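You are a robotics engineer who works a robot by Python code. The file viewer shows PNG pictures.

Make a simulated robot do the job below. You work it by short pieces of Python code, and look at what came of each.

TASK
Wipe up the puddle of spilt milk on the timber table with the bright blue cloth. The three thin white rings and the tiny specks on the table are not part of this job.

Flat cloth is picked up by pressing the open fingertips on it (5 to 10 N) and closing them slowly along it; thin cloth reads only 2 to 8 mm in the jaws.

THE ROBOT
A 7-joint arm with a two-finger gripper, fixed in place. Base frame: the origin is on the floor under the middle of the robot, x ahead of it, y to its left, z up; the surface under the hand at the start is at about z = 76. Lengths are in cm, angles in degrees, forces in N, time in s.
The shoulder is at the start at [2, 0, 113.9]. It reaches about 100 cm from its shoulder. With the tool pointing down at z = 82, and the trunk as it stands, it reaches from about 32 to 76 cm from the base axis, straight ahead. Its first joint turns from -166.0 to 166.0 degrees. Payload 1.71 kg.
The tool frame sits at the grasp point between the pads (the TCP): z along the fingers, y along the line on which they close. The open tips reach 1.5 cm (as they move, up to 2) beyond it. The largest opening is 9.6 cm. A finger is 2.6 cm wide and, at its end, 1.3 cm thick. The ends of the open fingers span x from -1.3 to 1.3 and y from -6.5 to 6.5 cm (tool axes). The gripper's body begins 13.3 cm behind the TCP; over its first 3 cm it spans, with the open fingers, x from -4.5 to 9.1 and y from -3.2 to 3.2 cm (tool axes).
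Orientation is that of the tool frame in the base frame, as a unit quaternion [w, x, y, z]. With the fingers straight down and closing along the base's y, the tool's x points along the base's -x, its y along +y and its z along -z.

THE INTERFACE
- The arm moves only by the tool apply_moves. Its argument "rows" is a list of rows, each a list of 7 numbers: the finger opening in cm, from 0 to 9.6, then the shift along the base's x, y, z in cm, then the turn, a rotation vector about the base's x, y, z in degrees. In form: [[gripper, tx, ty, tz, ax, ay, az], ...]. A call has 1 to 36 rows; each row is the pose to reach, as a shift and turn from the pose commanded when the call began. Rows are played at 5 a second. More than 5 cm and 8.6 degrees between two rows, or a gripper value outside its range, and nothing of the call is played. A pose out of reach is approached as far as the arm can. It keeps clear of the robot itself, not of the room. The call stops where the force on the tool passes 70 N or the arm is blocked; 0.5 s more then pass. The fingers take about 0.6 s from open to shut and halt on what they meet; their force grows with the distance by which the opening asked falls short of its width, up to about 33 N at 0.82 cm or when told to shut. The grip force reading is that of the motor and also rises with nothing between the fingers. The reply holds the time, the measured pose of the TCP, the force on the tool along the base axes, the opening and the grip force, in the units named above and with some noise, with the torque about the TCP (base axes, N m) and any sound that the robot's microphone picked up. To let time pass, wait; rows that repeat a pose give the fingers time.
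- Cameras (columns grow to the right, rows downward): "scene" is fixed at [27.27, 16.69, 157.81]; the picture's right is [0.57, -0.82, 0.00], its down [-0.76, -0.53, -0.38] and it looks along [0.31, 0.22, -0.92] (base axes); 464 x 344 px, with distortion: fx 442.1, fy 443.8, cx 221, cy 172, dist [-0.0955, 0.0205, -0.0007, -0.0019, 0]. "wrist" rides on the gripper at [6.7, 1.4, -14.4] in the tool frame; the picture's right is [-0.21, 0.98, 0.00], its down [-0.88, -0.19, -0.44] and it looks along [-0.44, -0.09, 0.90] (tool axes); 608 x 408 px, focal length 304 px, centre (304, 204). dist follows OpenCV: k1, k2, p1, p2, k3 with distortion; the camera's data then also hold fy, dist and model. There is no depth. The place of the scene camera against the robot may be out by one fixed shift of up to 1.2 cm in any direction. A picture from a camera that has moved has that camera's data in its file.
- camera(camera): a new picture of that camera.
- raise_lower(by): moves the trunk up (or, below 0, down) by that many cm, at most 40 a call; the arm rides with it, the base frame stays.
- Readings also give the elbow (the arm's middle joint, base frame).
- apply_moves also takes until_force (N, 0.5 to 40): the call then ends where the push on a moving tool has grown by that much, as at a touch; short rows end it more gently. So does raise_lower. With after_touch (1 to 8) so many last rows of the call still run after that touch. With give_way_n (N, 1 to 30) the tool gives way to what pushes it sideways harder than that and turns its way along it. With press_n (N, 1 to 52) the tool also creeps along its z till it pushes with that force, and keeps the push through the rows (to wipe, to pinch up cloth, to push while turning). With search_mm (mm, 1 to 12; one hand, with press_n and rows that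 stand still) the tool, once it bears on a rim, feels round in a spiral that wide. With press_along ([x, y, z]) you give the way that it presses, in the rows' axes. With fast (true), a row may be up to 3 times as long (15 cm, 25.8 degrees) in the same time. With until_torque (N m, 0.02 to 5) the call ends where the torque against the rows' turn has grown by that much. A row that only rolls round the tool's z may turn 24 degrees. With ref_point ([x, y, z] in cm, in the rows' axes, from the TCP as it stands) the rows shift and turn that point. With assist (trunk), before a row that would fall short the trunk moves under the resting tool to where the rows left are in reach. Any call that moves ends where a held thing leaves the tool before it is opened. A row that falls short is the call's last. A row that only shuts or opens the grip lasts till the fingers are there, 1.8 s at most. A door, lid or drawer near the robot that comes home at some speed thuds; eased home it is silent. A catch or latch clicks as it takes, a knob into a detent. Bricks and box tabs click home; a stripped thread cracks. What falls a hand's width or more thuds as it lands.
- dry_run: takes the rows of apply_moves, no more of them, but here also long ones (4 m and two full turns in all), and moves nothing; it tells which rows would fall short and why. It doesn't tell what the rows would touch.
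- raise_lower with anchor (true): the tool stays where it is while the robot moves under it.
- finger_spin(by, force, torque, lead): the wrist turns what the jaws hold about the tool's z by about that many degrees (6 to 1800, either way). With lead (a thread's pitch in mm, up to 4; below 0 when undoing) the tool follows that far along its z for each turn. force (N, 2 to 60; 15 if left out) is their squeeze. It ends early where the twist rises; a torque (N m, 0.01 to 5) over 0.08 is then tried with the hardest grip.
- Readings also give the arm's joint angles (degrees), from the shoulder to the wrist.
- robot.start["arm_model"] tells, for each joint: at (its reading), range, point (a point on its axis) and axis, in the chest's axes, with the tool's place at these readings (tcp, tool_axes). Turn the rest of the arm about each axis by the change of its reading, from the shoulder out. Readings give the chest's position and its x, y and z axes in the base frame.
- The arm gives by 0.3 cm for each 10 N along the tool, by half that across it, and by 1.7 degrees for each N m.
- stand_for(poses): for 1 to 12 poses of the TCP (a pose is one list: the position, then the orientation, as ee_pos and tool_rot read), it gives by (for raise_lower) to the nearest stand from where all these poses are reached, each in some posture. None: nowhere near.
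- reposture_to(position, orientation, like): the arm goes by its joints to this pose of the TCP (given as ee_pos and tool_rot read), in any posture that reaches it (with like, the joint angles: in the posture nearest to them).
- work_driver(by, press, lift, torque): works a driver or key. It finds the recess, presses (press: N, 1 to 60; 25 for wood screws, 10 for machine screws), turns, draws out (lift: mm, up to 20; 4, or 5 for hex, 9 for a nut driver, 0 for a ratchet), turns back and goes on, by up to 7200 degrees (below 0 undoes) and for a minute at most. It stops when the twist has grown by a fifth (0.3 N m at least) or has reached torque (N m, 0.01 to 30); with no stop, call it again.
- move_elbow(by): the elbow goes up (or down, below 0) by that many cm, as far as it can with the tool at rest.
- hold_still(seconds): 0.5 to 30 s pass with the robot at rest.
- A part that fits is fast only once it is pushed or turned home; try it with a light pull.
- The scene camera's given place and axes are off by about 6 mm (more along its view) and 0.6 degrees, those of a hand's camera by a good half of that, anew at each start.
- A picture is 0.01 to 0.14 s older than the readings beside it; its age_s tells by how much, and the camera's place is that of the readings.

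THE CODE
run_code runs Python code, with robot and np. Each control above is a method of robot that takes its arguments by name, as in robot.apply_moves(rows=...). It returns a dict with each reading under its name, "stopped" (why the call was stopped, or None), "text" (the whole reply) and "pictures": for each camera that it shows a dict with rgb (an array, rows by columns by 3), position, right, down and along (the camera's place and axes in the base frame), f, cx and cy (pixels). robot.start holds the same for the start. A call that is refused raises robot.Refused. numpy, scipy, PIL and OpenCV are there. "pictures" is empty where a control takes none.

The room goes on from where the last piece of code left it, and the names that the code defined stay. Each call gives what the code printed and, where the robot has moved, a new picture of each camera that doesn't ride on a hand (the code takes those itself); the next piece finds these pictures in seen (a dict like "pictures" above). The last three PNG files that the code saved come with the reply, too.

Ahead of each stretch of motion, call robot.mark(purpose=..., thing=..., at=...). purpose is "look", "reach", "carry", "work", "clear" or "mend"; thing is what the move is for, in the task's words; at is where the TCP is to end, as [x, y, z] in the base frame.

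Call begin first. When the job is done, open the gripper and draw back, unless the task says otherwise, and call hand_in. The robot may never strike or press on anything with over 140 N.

Request:
begin()

```text
The code runs in /workdir/runs/start0.
time_s: 0.0
ee_pos: [37.72, 41.53, 107.52]
tool_rot: [-0.001, -0.001, 1.0, 0.001]
contact_force: [-0.7, 0.3, 0.3]
ft_torque: [-0.01, 0.01, 0.01]
gripper_width: 9.61
gripper_force: 0.1
joint angles: [-53.3, 28.1, -3.3, 92.5, 1.1, 58.9, 49.8]
elbow: [15.33, 17.64, 147.99]
trunk travel left (down, up): [-21.9, 16.7]
chest position: [1.9, -0.02, 113.88]
chest axes: [[0.9999, 0.0003, -0.0166], [-0.0003, 1.0, -0.0001], [0.0166, 0.0001, 0.9999]]
at 0 s; pictures: scene
```

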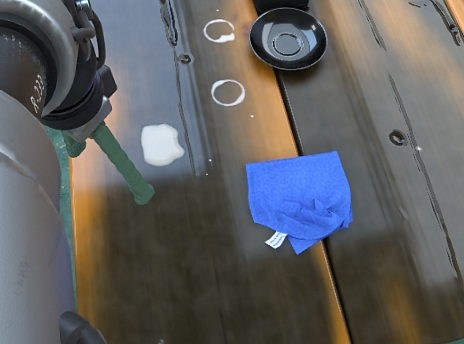

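```python
import cv2
from PIL import Image
print({k:v for k,v in robot.start.items() if k not in('pictures','text')})
s=robot.camera(camera='scene')['pictures']['scene']
w=robot.camera(camera='wrist')['pictures']['wrist']
for p in (s,w): print({k:v for k,v in p.items() if k!='rgb'})
def save(p,name,k=3):
    im=p['rgb'] if isinstance(p,dict) else p
    Image.fromarray(np.array(im,dtype=np.uint8)).resize((int(im.shape[1]*k),int(im.shape[0]*k)),Image.LANCZOS).save(name)
save(s,'s.png',3);save(w,'w.png',2)
s0,w0=s,w
```

```text
{'stopped': None, 'time_s': 0.0, 'ee_pos': [37.72, 41.53, 107.52], 'tool_rot': [-0.001, -0.001, 1.0, 0.001], 'contact_force': [-0.7, 0.3, 0.3], 'ft_torque': [-0.01, 0.01, 0.01], 'gripper_width': 9.61, 'gripper_force': 0.1, 'joint angles': [-53.3, 28.1, -3.3, 92.5, 1.1, 58.9, 49.8], 'elbow': [15.33, 17.64, 147.99], 'trunk travel left (down, up)': [-21.9, 16.7], 'chest position': [1.9, -0.02, 113.88], 'chest axes': [[0.9999, 0.0003, -0.0166], [-0.0003, 1.0, -0.0001], [0.0166, 0.0001, 0.9999]], 'arm_model': {'at': [-53.33, 28.09, -3.31, 92.45, 1.13, 58.87, 49.8], 'range': [[-164.0, 164.0], [-84.0, 118.0], [-147.0, 147.0], [2.0, 147.0], [-164.0, 164.0], [-115.0, 115.0], [-172.0, 172.0]], 'point': [[0.39, -0.01, -16.89], [0.11, -0.01, 0.05], [3.33, 4.55, 10.76], [13.07, 17.78, 33.97], [20.33, 26.42, 31.93], [33.36, 41.46, 20.5], [33.58, 41.47, 13.51]], 'axis': [[0.0166, 0.0001, -0.9999], [-0.802, 0.5972, -0.0133], [0.2665, 0.3776, 0.8868], [-0.7698, 0.637, -0.0399], [0.568, 0.6552, -0.498], [-0.7639, 0.6449, -0.0228], [0.0315, 0.002, -0.9995]], 'slides': [False, False, False, False, False, False, False], 'tcp': [34.17, 41.51, -5.18], 'tool_axes': [[-0.9995, -0.0006, -0.0315], [-0.0007, 1.0, 0.0019], [0.0315, 0.002, -0.9995]]}}
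{'position': array([ 27.27,  16.69, 157.81]), 'right': array([ 0.573 , -0.8196,  0.    ]), 'down': array([-0.7573, -0.5295, -0.3822]), 'along': array([ 0.3133,  0.219 , -0.9241]), 'f': 442.1, 'cx': 221.0, 'cy': 172.0, 'fy': 443.8, 'dist': array([-0.0955,  0.0205, -0.0007, -0.0019,  0.    ]), 'model': 'radial', 'age_s': 0.045}
{'position': array([ 30.95,  42.77, 121.89]), 'right': array([0.2039, 0.9789, 0.0015]), 'down': array([ 0.8779, -0.1835,  0.4423]), 'along': array([ 0.4333, -0.0889, -0.8969]), 'f': 304.1, 'cx': 304.0, 'cy': 204.0, 'age_s': 0.019}
at 0 s; pictures: s.png, w.png
```

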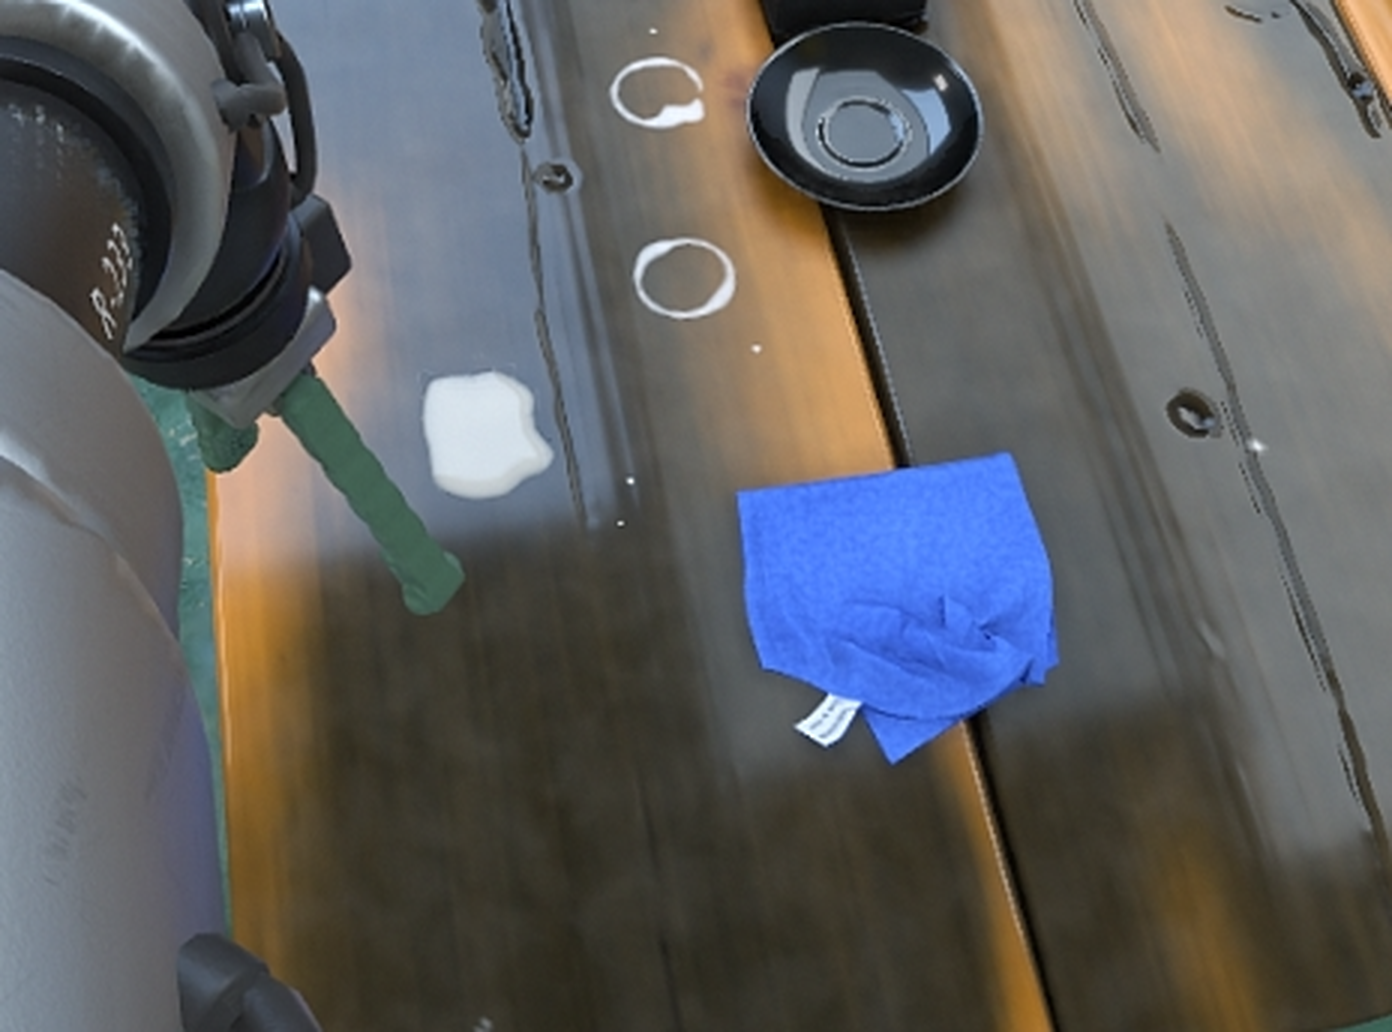

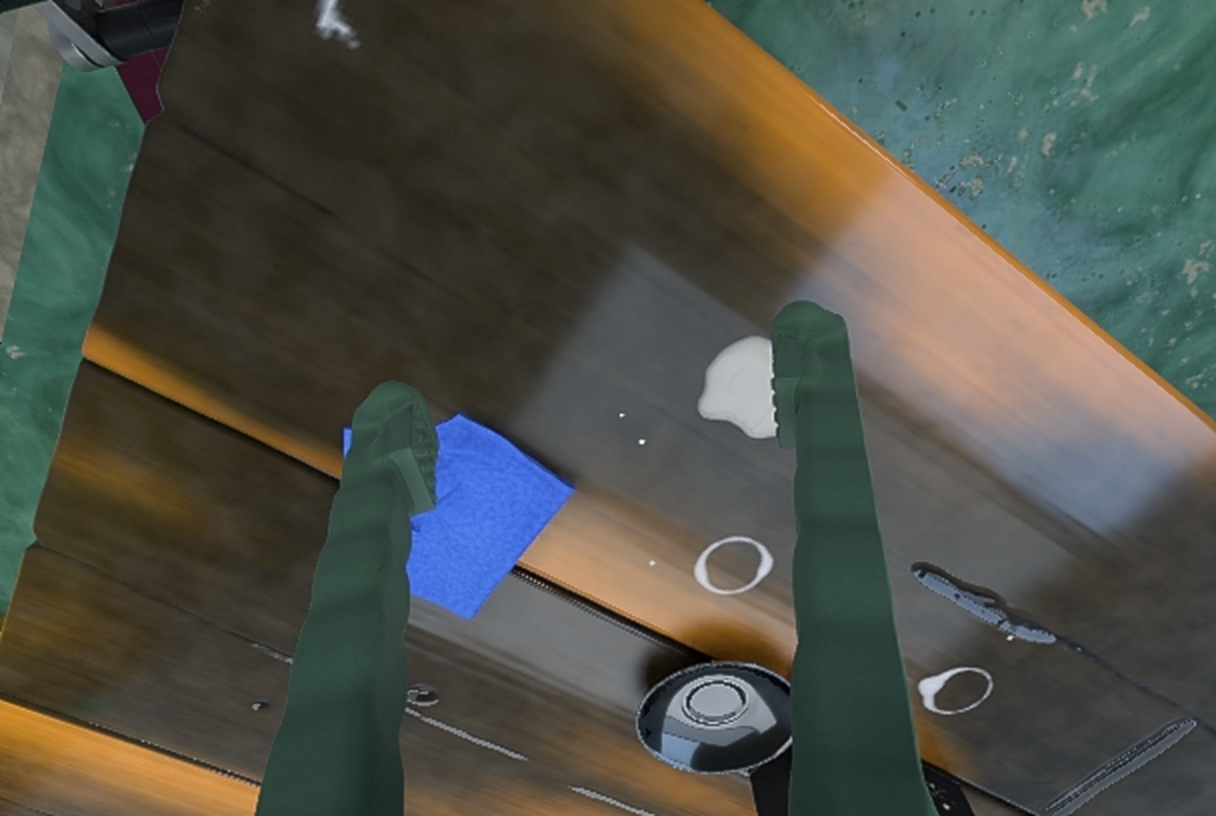

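```python
def ray(p,u,v):
    if 'dist' in p:
        K=np.array([[p['f'],0,p['cx']],[0,p.get('fy',p['f']),p['cy']],[0,0,1]])
        x,y=cv2.undistortPoints(np.array([[[u,v]]],float),K,np.array(p['dist']))[0,0]
    else: x=(u-p['cx'])/p['f'];y=(v-p['cy'])/p['f']
    d=np.array(p['right'])*x+np.array(p['down'])*y+np.array(p['along'])
    return np.array(p['position']),d/np.linalg.norm(d)
def onz(p,u,v,z=76):
    o,d=ray(p,u,v);return o+d*(z-o[2])/d[2]
def tri(*a):
    A=np.zeros((3,3));b=np.zeros(3);rs=[ray(*x) for x in a]
    for o,d in rs:
        M=np.eye(3)-np.outer(d,d);A+=M;b+=M@o
    X=np.linalg.solve(A,b)
    return X.round(2),[round(np.linalg.norm(np.cross(X-o,d)),2) for o,d in rs]
def proj(p,X):
    X=np.asarray(X,float)-p['position']
    z=X@p['along'];x=X@p['right']/z;y=X@p['down']/z
    if 'dist' in p:
        k1,k2,p1,p2,k3=p['dist'];r=x*x+y*y;c=1+k1*r+k2*r*r+k3*r**3
        x,y=x*c+2*p1*x*y+p2*(r+2*x*x),y*c+p1*(r+2*y*y)+2*p2*x*y
    return np.stack([x*p['f']+p['cx'],y*p.get('fy',p['f'])+p['cy']],-1)
def top(p,name,xr=(20,90),yr=(-5,70),z=76,k=14):
    xs=np.arange(xr[1],xr[0],-1/k);ys=np.arange(yr[1],yr[0],-1/k)
    X,Y=np.meshgrid(xs,ys,indexing='ij')
    uv=proj(p,np.stack([X,Y,X*0+z],-1)).astype(np.float32)
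    im=cv2.remap(np.array(p['rgb'],dtype=np.uint8),uv[...,0],uv[...,1],cv2.INTER_CUBIC)
    o=im.copy()
    for x in range(int(np.ceil(xr[0]/5))*5,xr[1],5):
        r=int((xr[1]-x)*k);cv2.line(o,(0,r),(im.shape[1],r),(255,255,0),1);cv2.putText(im,str(x),(2,r-2),0,.5,(255,0,0),2)
    for y in range(int(np.ceil(yr[0]/5))*5,yr[1],5):
        c=int((yr[1]-y)*k);cv2.line(o,(c,0),(c,im.shape[0]),(255,255,0),1);cv2.putText(im,str(y),(c+2,14),0,.5,(255,0,0),2)
    Image.fromarray(cv2.addWeighted(im,.75,o,.25,0)).save(name)
for a,b in [((630,481),(642,441)),((620,523),(622,414)),((756,349),(652,563)),((738,492),(574,488)),((1011,452),(471,618)),((684,278),(734,565)),((653,31),(1010,638)),((1192,412),(423,695)),((763,667),(459,414))]:
    print(tri((s0,(a[0]+.5)/3-.5,(a[1]+.5)/3-.5),(w0,(b[0]+.5)/2-.5,(b[1]+.5)/2-.5)))
top(s0,'ts.png');top(w0,'tw.png')
save(s0['rgb'][140:265,235:365],'c.png',8)
```

```text
(array([56.71, 40.08, 75.07]), [np.float64(0.6), np.float64(0.6)])
(array([53.92, 38.89, 74.7 ]), [np.float64(0.58), np.float64(0.58)])
(array([69.85, 38.58, 75.71]), [np.float64(0.58), np.float64(0.58)])
(array([59.86, 33.34, 75.87]), [np.float64(0.49), np.float64(0.49)])
(array([73.14, 19.53, 75.79]), [np.float64(0.43), np.float64(0.43)])
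(array([71.77, 46.22, 75.66]), [np.float64(0.61), np.float64(0.61)])
(array([91.5 , 69.29, 72.18]), [np.float64(6.02), np.float64(6.02)])
(array([83.98, 10.33, 74.87]), [np.float64(0.42), np.float64(0.42)])
(array([50.98, 25.25, 74.91]), [np.float64(0.52), np.float64(0.52)])
at 0 s; pictures: ts.png, tw.png, c.png
```

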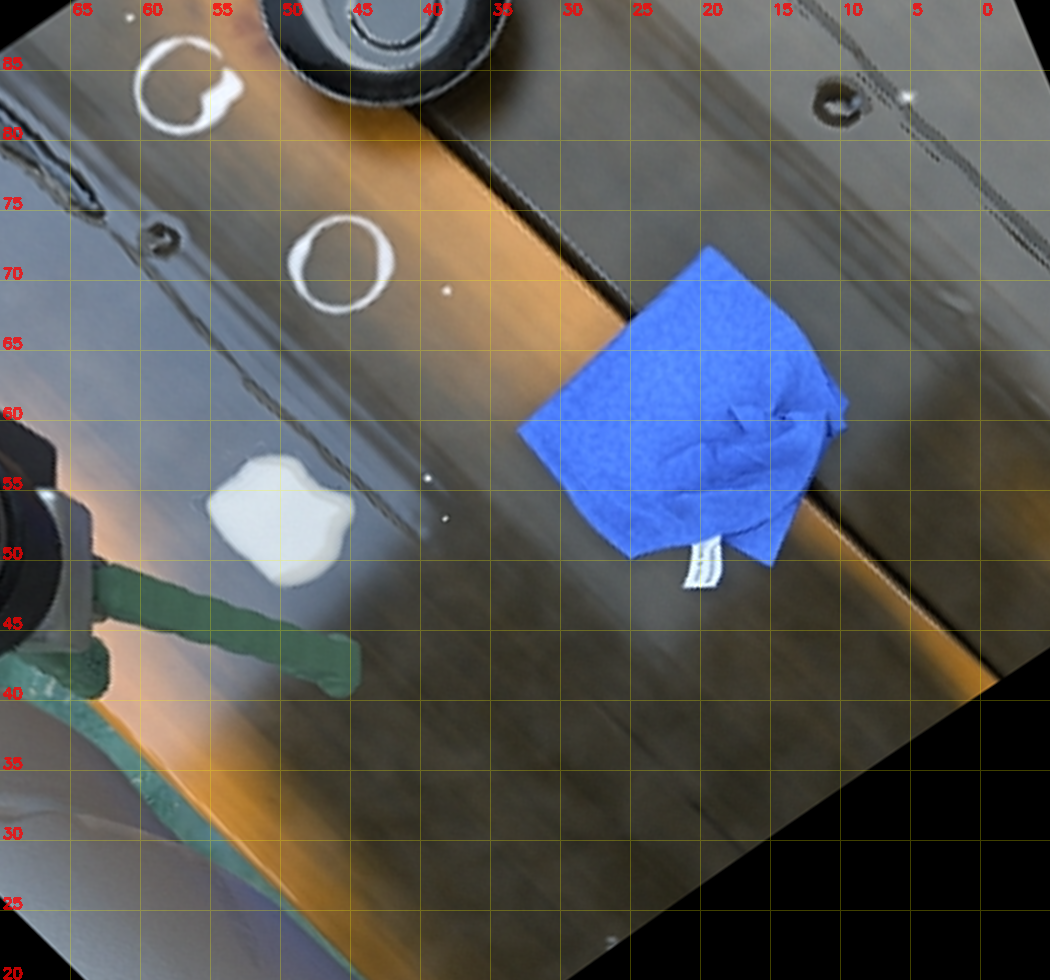

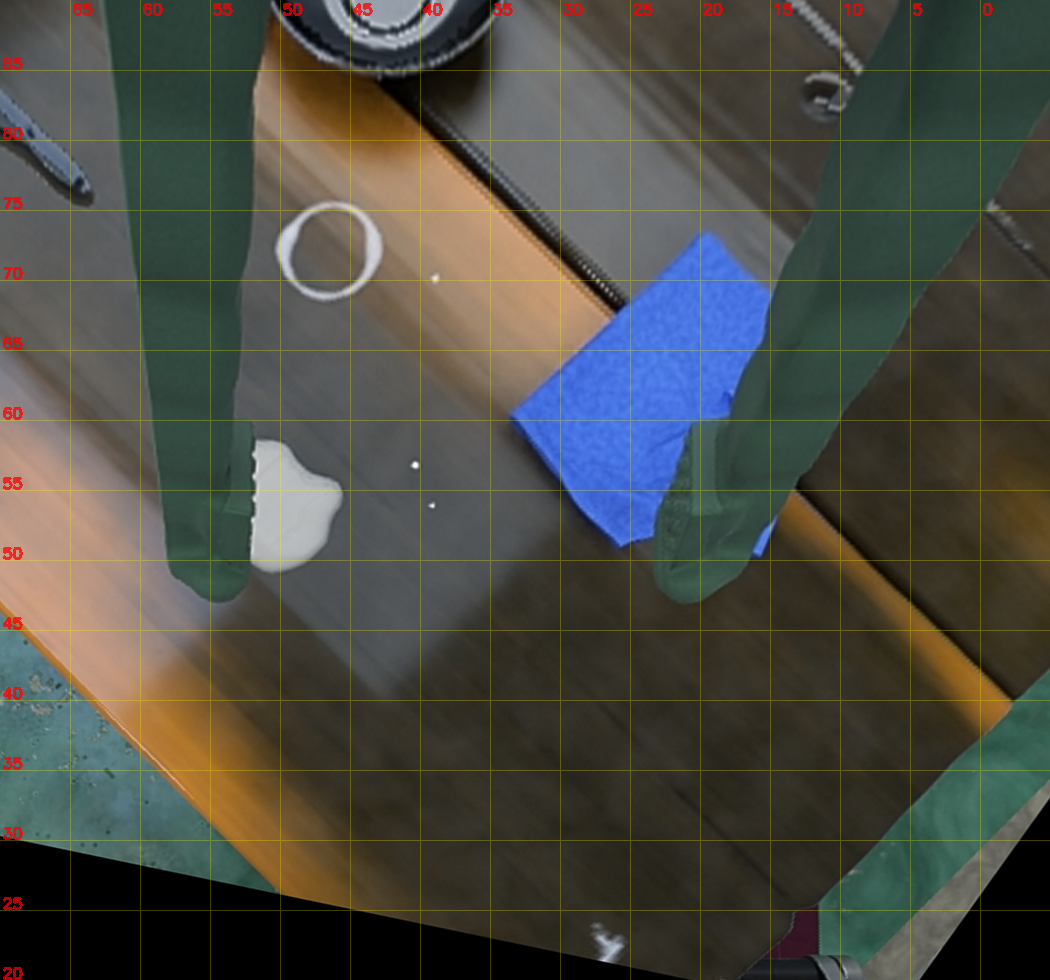

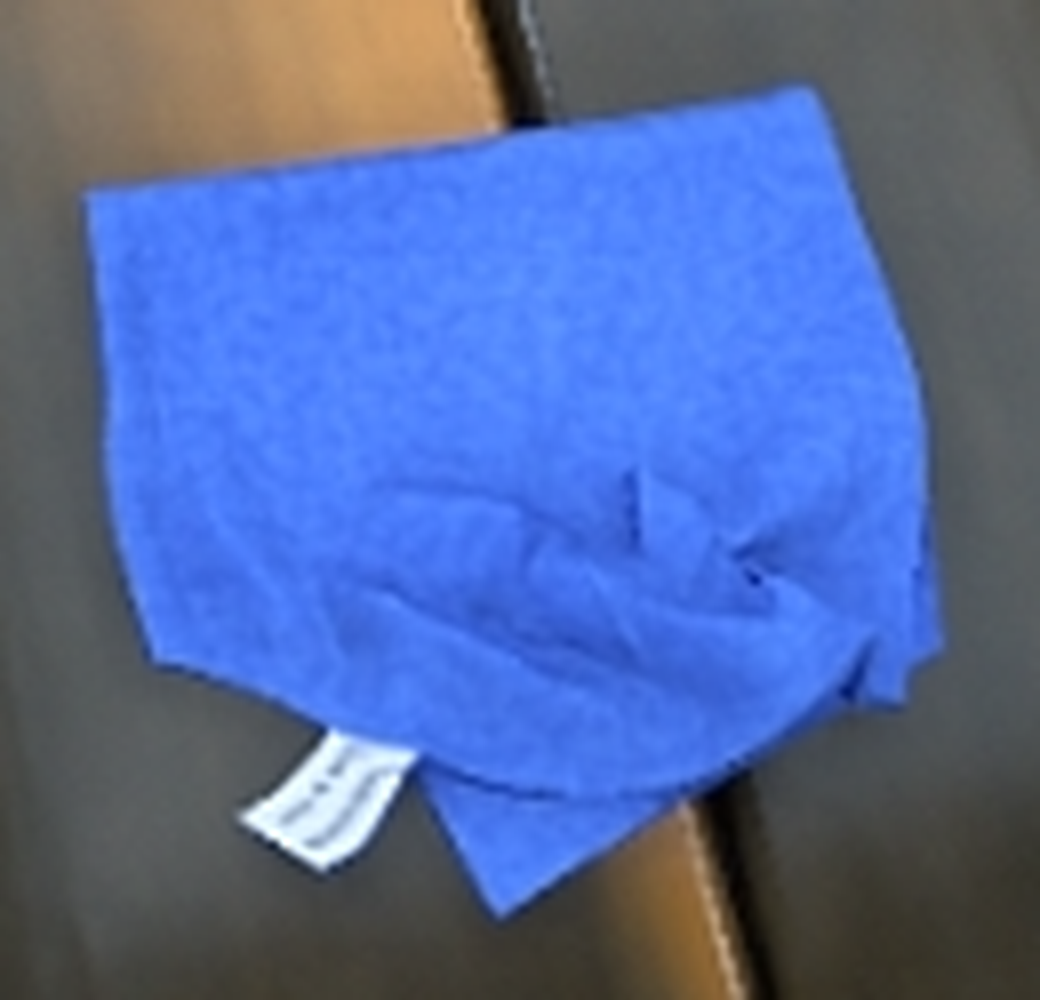

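```python
from scipy.spatial.transform import Rotation as R, Slerp
def Q(q): return R.from_quat([q[1],q[2],q[3],q[0]])
def q_(r): x,y,z,w=r.as_quat();return [w,x,y,z]
DOWN=Q([0,0,1,0])
def ori(yaw,lean=0,head=45):
    ax=np.array([np.sin(np.radians(head)),-np.cos(np.radians(head)),0])
    return R.from_rotvec(ax*np.radians(lean))*R.from_euler('z',yaw,degrees=True)*DOWN
print(ori(45,20).apply([0,0,1]))
cmd={'p':np.array(robot.start['ee_pos']),'r':Q(robot.start['tool_rot']),'g':9.6}
def mkrows(P,Rs,G):
    return [[float(g),*(np.array(p)-cmd['p']).tolist(),*(r*cmd['r'].inv()).as_rotvec(degrees=True).tolist()] for p,r,g in zip(P,Rs,G)]
def line(p,r=None,g=None,step=3.5,astep=6.5,n=None):
    p=np.array(p,float);r=cmd['r'] if r is None else r;g=cmd['g'] if g is None else g
    if n is None: n=int(np.ceil(max(np.linalg.norm(p-cmd['p'])/step,np.degrees((r*cmd['r'].inv()).magnitude())/astep,1)*1.25))
    t=np.arange(1,n+1)/n;t=.5*t+.5*(3*t*t-2*t**3)
    sl=Slerp([0,1],R.concatenate([cmd['r'],r]))
    return [cmd['p']+(p-cmd['p'])*a for a in t],[sl(min(a,1)) for a in t],[cmd['g']+(g-cmd['g'])*a for a in t]
def play(P,Rs,G,**k):
    res=robot.apply_moves(rows=mkrows(P,Rs,G),**k)
    cmd.update(p=np.array(P[-1],float),r=Rs[-1],g=G[-1]);print(res['text']);return res
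for lean in (0,10,15,20):
    print(lean,robot.stand_for(poses=[[60,22,77,*q_(ori(-45))]]+[[x,y,77.3,*q_(ori(45,lean))] for x,y in[(58.5,55.5),(60,50),(53,57),(48,45)]])['text'])
print(robot.dry_run(rows=mkrows(*line([59,22,90],ori(-45),8)))['text'])
```

```text
[ 0.24184476  0.24184476 -0.93969262]
0 by: None
10 by: None
15 by: None
20 by: -10.0
every row is in reach
at 0 s; pictures: scene
```

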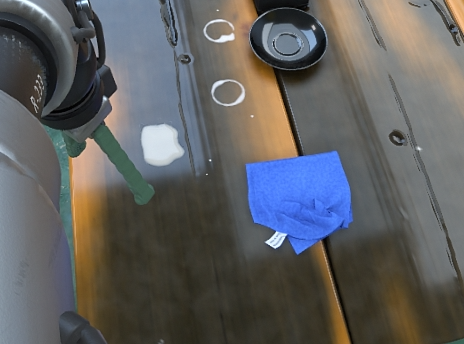

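```python
U=np.array([1,1,0])/2**.5;V=np.array([-1,1,0])/2**.5
PC=np.array([53.6,50.4,77.3])
for lean in (0,10,15,20,25,30):
    out=[]
    for a in (-2,0,2,3,4,5,6,7,8,10):
        out.append((a,robot.stand_for(poses=[[*(PC+a*U),*q_(ori(45,lean))]])['by']))
    print(lean,out)
for lean in (10,15,20,25):
    for a in (3,5,7):
        print(lean,a,robot.dry_run(rows=mkrows(*line(PC+a*U,ori(45,lean),8)))['text'])
```

```text
0 [(-2, -10.0), (0, None), (2, None), (3, None), (4, None), (5, None), (6, None), (7, None), (8, None), (10, None)]
10 [(-2, -10.0), (0, -10.0), (2, -10.0), (3, -10.0), (4, None), (5, None), (6, None), (7, None), (8, None), (10, None)]
15 [(-2, -10.0), (0, -10.0), (2, -10.0), (3, -10.0), (4, -10.0), (5, -10.0), (6, None), (7, None), (8, None), (10, None)]
20 [(-2, -10.0), (0, -10.0), (2, -10.0), (3, -10.0), (4, -10.0), (5, -10.0), (6, -10.0), (7, -10.0), (8, None), (10, None)]
25 [(-2, -10.0), (0, -10.0), (2, -10.0), (3, -10.0), (4, -10.0), (5, -10.0), (6, -10.0), (7, -10.0), (8, -10.0), (10, None)]
30 [(-2, 0.0), (0, -10.0), (2, -10.0), (3, -10.0), (4, -10.0), (5, -10.0), (6, -10.0), (7, -10.0), (8, -10.0), (10, -10.0)]
10 3 every row is in reach
10 5 every row is in reach
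10 7 would fall short: row 15 (row 15: the arm is stretched; short by 1.4 cm and 1.0 degrees; the last pose is in reach with the trunk moved by -10.0 cm; with assist the robot looks for a place from which the rows are in reach)
15 3 every row is in reach
15 5 every row is in reach
15 7 every row is in reach
20 3 every row is in reach
20 5 every row is in reach
20 7 every row is in reach
25 3 every row is in reach
25 5 every row is in reach
25 7 every row is in reach
at 0 s; pictures: scene
```

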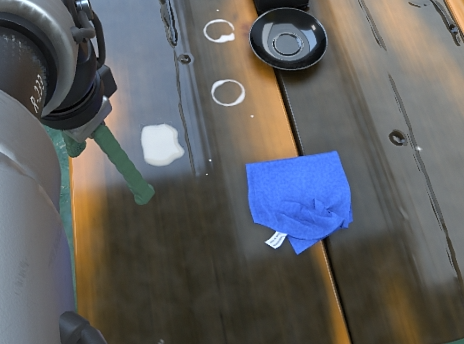

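```python
robot.mark(purpose='reach',thing='bright blue cloth',at=[59.7,22,77.5])
r=play(*line([59.3,22.2,88],ori(-45),8))
w1=robot.camera(camera='wrist')['pictures']['wrist'];save(w1,'w.png',2)
top(w1,'tw.png',(42,80),(2,40),k=26)
s1=robot.camera(camera='scene')['pictures']['scene'];save(s1,'s.png',3)
```

```text
time_s: 3.9
ee_pos: [59.47, 22.15, 87.76]
tool_rot: [-0.001, 0.381, 0.924, 0.002]
contact_force: [-1.4, -0.4, 0.0]
ft_torque: [0.01, 0.0, -0.01]
gripper_width: 8.01
gripper_force: 0.0
joint angles: [-29.3, 51.6, -12.3, 85.5, 13.8, 43.5, 56.3]
elbow: [31.72, 15.81, 136.05]
joints allow a turn about the tool's z of: [140.0, -280.0]
trunk travel left (down, up): [-21.9, 16.7]
chest position: [1.91, -0.02, 113.88]
chest axes: [[0.9999, 0.0003, -0.0167], [-0.0003, 1.0, -0.0001], [0.0167, 0.0001, 0.9999]]
at 4 s; pictures: scene, w.png, tw.png, s.png
```

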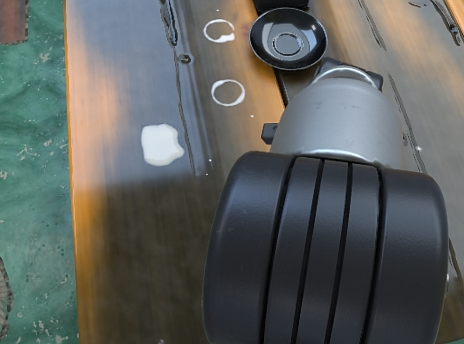

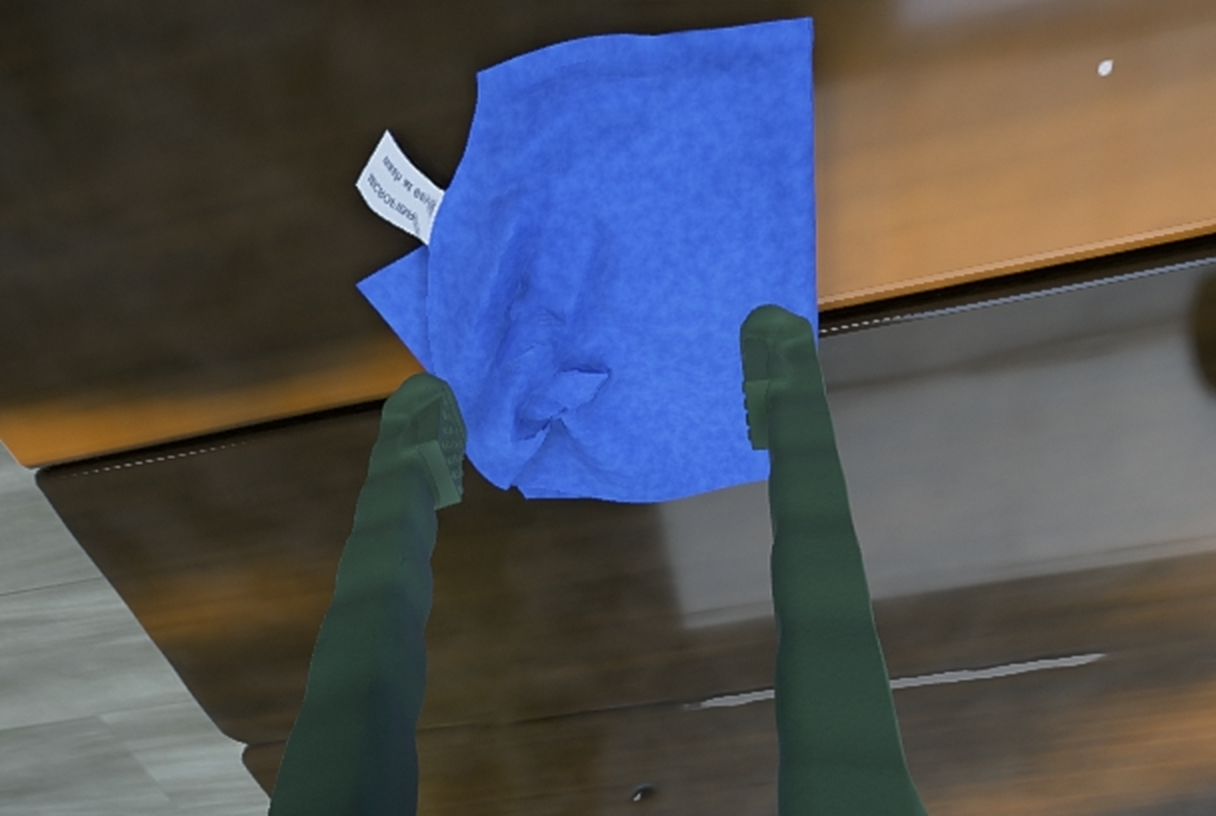

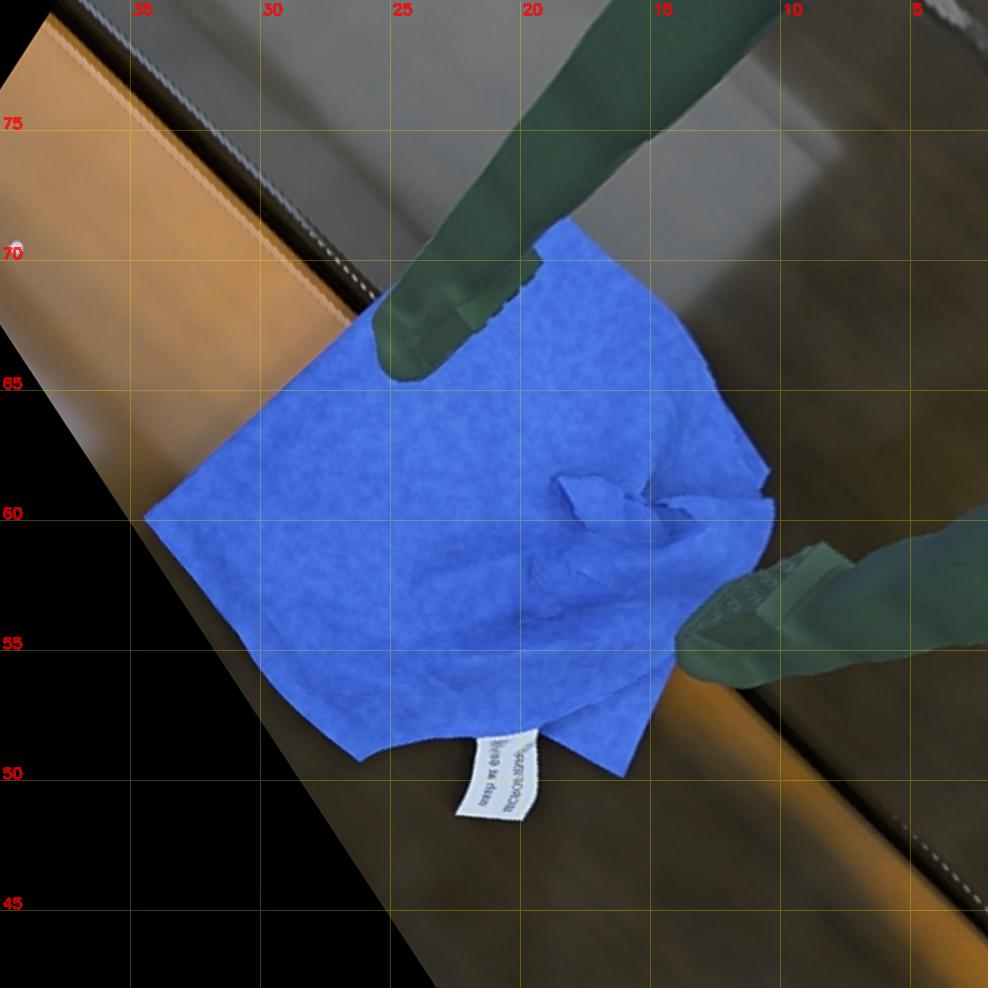

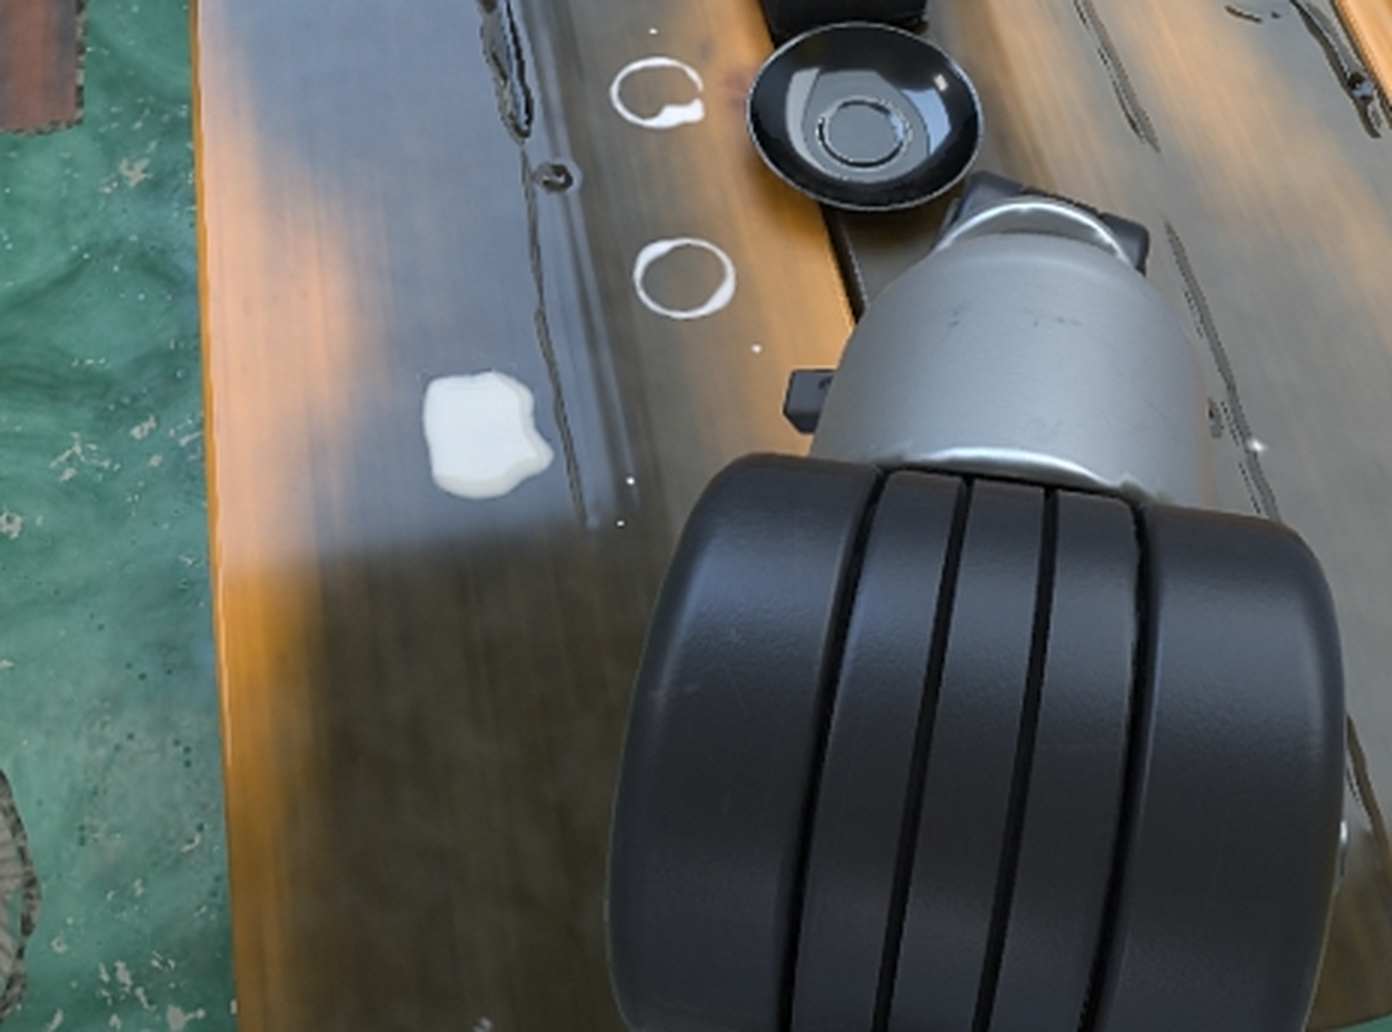

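```python
print(tri((w0,652/2-.25,563/2-.25),(w1,1105/2-.25,68/2-.25)),tri((w0,574/2-.25,488/2-.25),(w1,813/2-.25,17/2-.25)))
r=play(*line([60,22,80.5],step=2.5))
r=play(*line([60,22,76.6],step=.5),until_force=4)
w2=robot.camera(camera='wrist')['pictures']['wrist'];save(w2,'w.png',2)
```

```text
(array([70.03, 39.04, 76.47]), [np.float64(0.19), np.float64(0.19)]) (array([59.74, 33.99, 77.25]), [np.float64(0.29), np.float64(0.29)])
time_s: 5.0
ee_pos: [60.14, 21.91, 80.44]
tool_rot: [-0.002, 0.381, 0.925, 0.001]
contact_force: [-0.2, 0.2, 0.1]
ft_torque: [0.01, -0.01, -0.01]
gripper_width: 8.01
gripper_force: 0.1
joint angles: [-27.8, 59.7, -10.9, 82.7, 15.0, 38.3, 55.3]
elbow: [34.75, 16.58, 131.02]
joints allow a turn about the tool's z of: [140.0, -280.0]
trunk travel left (down, up): [-21.9, 16.7]
chest position: [1.92, -0.01, 113.88]
chest axes: [[0.9999, 0.0003, -0.0168], [-0.0003, 1.0, -0.0002], [0.0168, 0.0002, 0.9999]]
time_s: 7.1
ee_pos: [59.92, 21.93, 78.11]
tool_rot: [-0.002, 0.381, 0.924, 0.001]
contact_force: [0.1, -0.2, 3.2]
ft_torque: [-0.01, 0.01, 0.0]
gripper_width: 8.01
gripper_force: 0.1
joint angles: [-27.6, 62.2, -10.4, 82.1, 15.4, 36.3, 55.1]
elbow: [35.51, 16.67, 129.6]
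joints allow a turn about the tool's z of: [140.0, -280.0]
trunk travel left (down, up): [-21.9, 16.7]
chest position: [1.91, -0.02, 113.88]
chest axes: [[0.9999, 0.0002, -0.0166], [-0.0002, 1.0, -0.0001], [0.0166, 0.0001, 0.9999]]
stopped in row 8: the force on the tool changed by as much as was asked; the commanded pose now lies on the row's line, as far along as the tool got
at 7 s; pictures: scene, w.png
```

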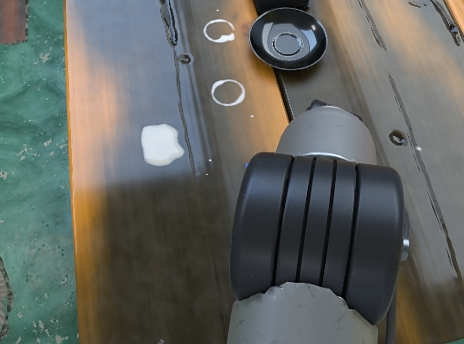

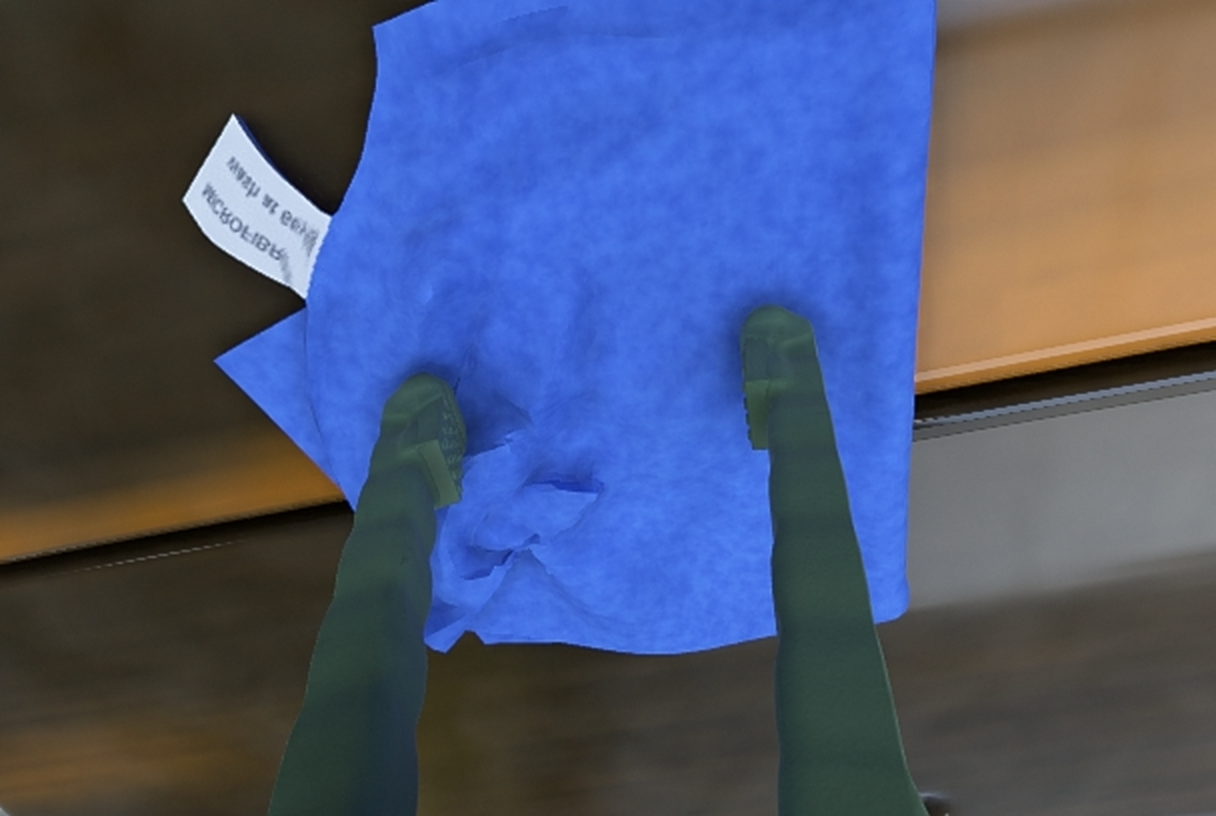

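```python
cmd['p']=np.array([60,22,78.05])
G=[8,8]+list(np.linspace(7.5,1.5,13))+[0]
r=play([cmd['p']]*len(G),[cmd['r']]*len(G),G,press_n=7)
w3=robot.camera(camera='wrist')['pictures']['wrist'];save(w3,'w.png',2)
```

```text
time_s: 15.4
ee_pos: [59.96, 22.03, 78.4]
tool_rot: [0.001, 0.386, 0.923, 0.0]
contact_force: [0.9, -0.5, 6.7]
mean force: [0.22, -0.35, 6.95]
ft_torque: [-0.04, -0.01, -0.02]
gripper_width: 0.72
gripper_force: 3.8
joint angles: [-27.8, 62.0, -10.7, 82.0, 15.4, 36.4, 55.7]
elbow: [35.19, 16.71, 129.74]
joints allow a turn about the tool's z of: [140.0, -280.0]
trunk travel left (down, up): [-21.9, 16.7]
chest position: [1.87, -0.04, 113.88]
chest axes: [[0.9999, 0.0001, -0.0163], [-0.0001, 1.0, 0.0001], [0.0163, -0.0001, 0.9999]]
at 15 s; pictures: scene, w.png
```

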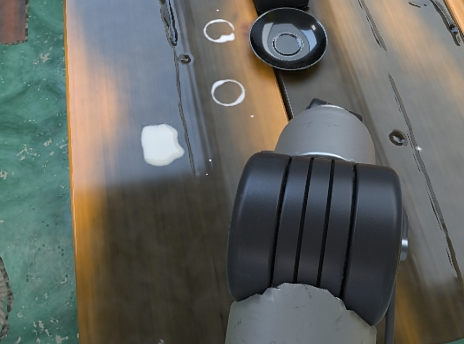

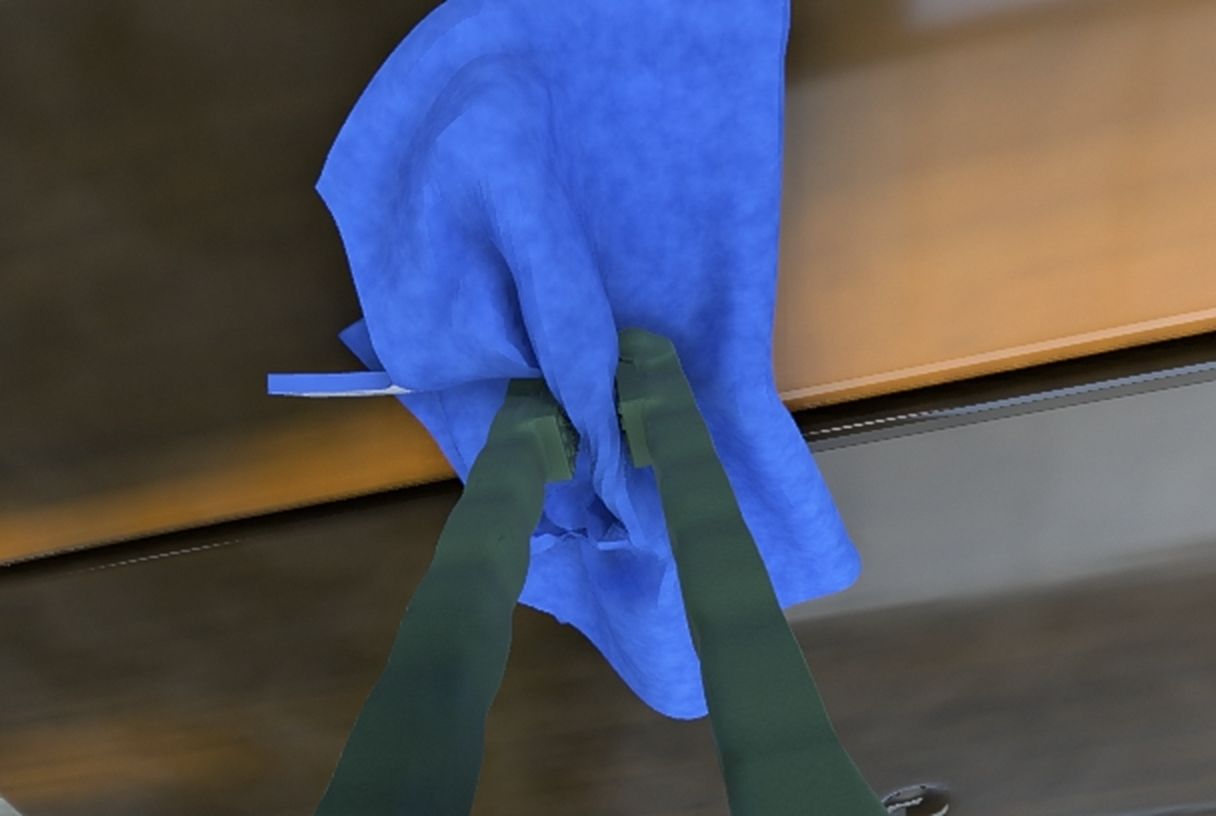

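```python
cmd['p']=np.array([60,22,78.2])
robot.mark(purpose='carry',thing='bright blue cloth',at=[53.6,50.4,80])
def spline(pts,n,ease=.5):
    from scipy.interpolate import CubicSpline
    pts=np.array(pts,float);d=np.r_[0,np.cumsum(np.linalg.norm(np.diff(pts,axis=0),axis=1))]
    t=np.arange(1,n+1)/n;t=(1-ease)*t+ease*(3*t*t-2*t**3)
    return list(CubicSpline(d,pts,bc_type='natural')(t*d[-1]))
P=[np.array(x) for x in [[60,22,78.5],[60,22,79.1],[60,22,80],[60,22,81.5],[60,22.1,83.5],[59.9,22.3,86],[59.7,22.8,88.5],[59.4,23.6,90.8],[59,24.7,92.5],[58.6,26,93.5]]]
Rs=[ori(y) for y in (-45,-45,-45,-45,-45,-44,-42,-39,-35,-31)]
r=play(P,Rs,[0]*len(P))
w4=robot.camera(camera='wrist')['pictures']['wrist'];save(w4,'w.png',2)
```

```text
time_s: 18.0
ee_pos: [58.52, 26.02, 93.12]
tool_rot: [-0.002, 0.267, 0.964, 0.0]
contact_force: [1.4, 0.8, 2.6]
ft_torque: [-0.02, 0.07, -0.02]
gripper_width: 0.43
gripper_force: 32.9
joint angles: [-31.5, 47.5, -10.2, 82.5, 9.4, 50.1, 49.7]
elbow: [29.55, 16.0, 138.35]
joints allow a turn about the tool's z of: [150.0, -260.0]
trunk travel left (down, up): [-21.9, 16.7]
chest position: [1.92, -0.01, 113.88]
chest axes: [[0.9999, 0.0001, -0.0168], [-0.0001, 1.0, -0.0002], [0.0168, 0.0002, 0.9999]]
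at 18 s; pictures: scene, w.png
```

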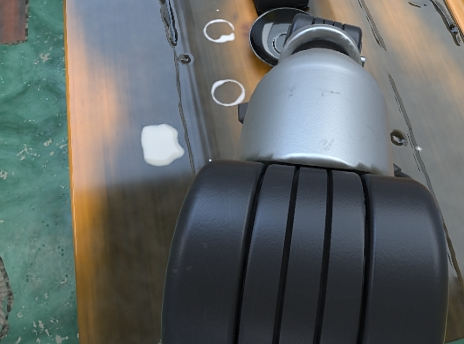

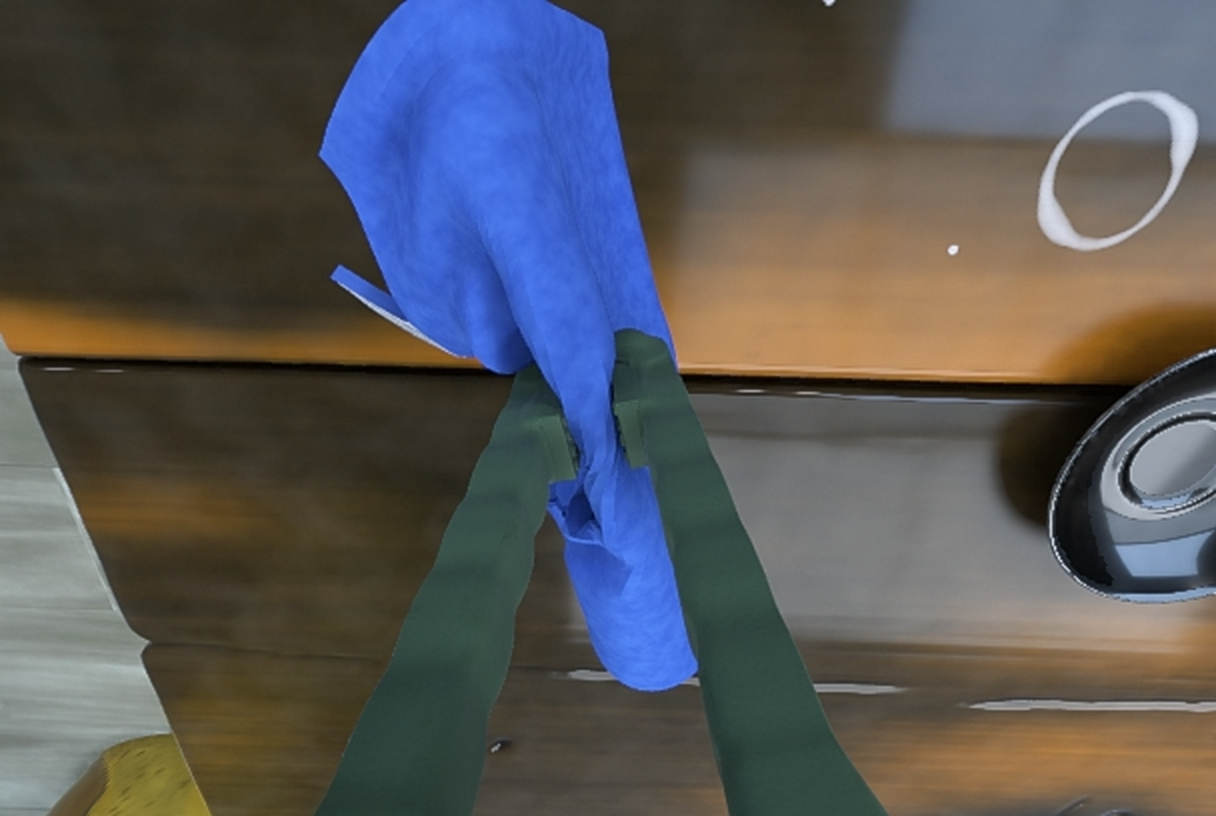

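```python
rgb=np.array(s0['rgb']).astype(int)
m=(rgb.min(2)>170).astype(np.uint8);n,l=cv2.connectedComponents(m);m=(l==l[145,160]).astype(np.uint8)
c=cv2.findContours(m,cv2.RETR_EXTERNAL,cv2.CHAIN_APPROX_NONE)[0][0][:,0]
off=onz(w0,642/2-.25,441/2-.25,76.2)-onz(s0,630/3-.33,481/3-.33,76.2);print('off',off)
pud=np.array([onz(s0,u,v,76.2)+off for u,v in c]);PC=pud.mean(0);PC[2]=0
print(PC,((pud-PC)@U).min(),((pud-PC)@U).max(),((pud-PC)@V).min(),((pud-PC)@V).max())
def W(a,b,z): return PC+a*U+b*V+[0,0,z]
RW=ori(45,16)
P,Rs,G=line(W(1.5,2,89),RW,0,n=15)
P=spline([cmd['p'],[56.5,40,93.5],W(1.5,2,89)],15)
r=play(P,Rs,G)
w5=robot.camera(camera='wrist')['pictures']['wrist'];save(w5,'w.png',2)
s5=robot.camera(camera='scene')['pictures']['scene'];save(s5,'s.png',3)
```

```text
off [0.89701744 1.02324073 0.        ]
[53.78843094 50.91468459  0.        ] -4.641768442271641 4.565379240461015 -4.426600792923808 3.686836901985373
time_s: 25.3
ee_pos: [53.49, 53.41, 88.94]
tool_rot: [0.129, -0.376, 0.916, 0.052]
contact_force: [0.1, -0.2, 0.3]
ft_torque: [-0.01, 0.01, -0.06]
gripper_width: 0.43
gripper_force: 32.8
joint angles: [-44.6, 59.0, 5.4, 67.8, -9.8, 37.0, 9.0]
elbow: [27.49, 25.88, 131.43]
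joints allow a turn about the tool's z of: [200.0, -200.0]
trunk travel left (down, up): [-21.9, 16.7]
chest position: [1.91, -0.03, 113.88]
chest axes: [[0.9999, 0.0, -0.0167], [0.0, 1.0, 0.0001], [0.0167, -0.0001, 0.9999]]
at 26 s; pictures: scene, w.png, s.png
```

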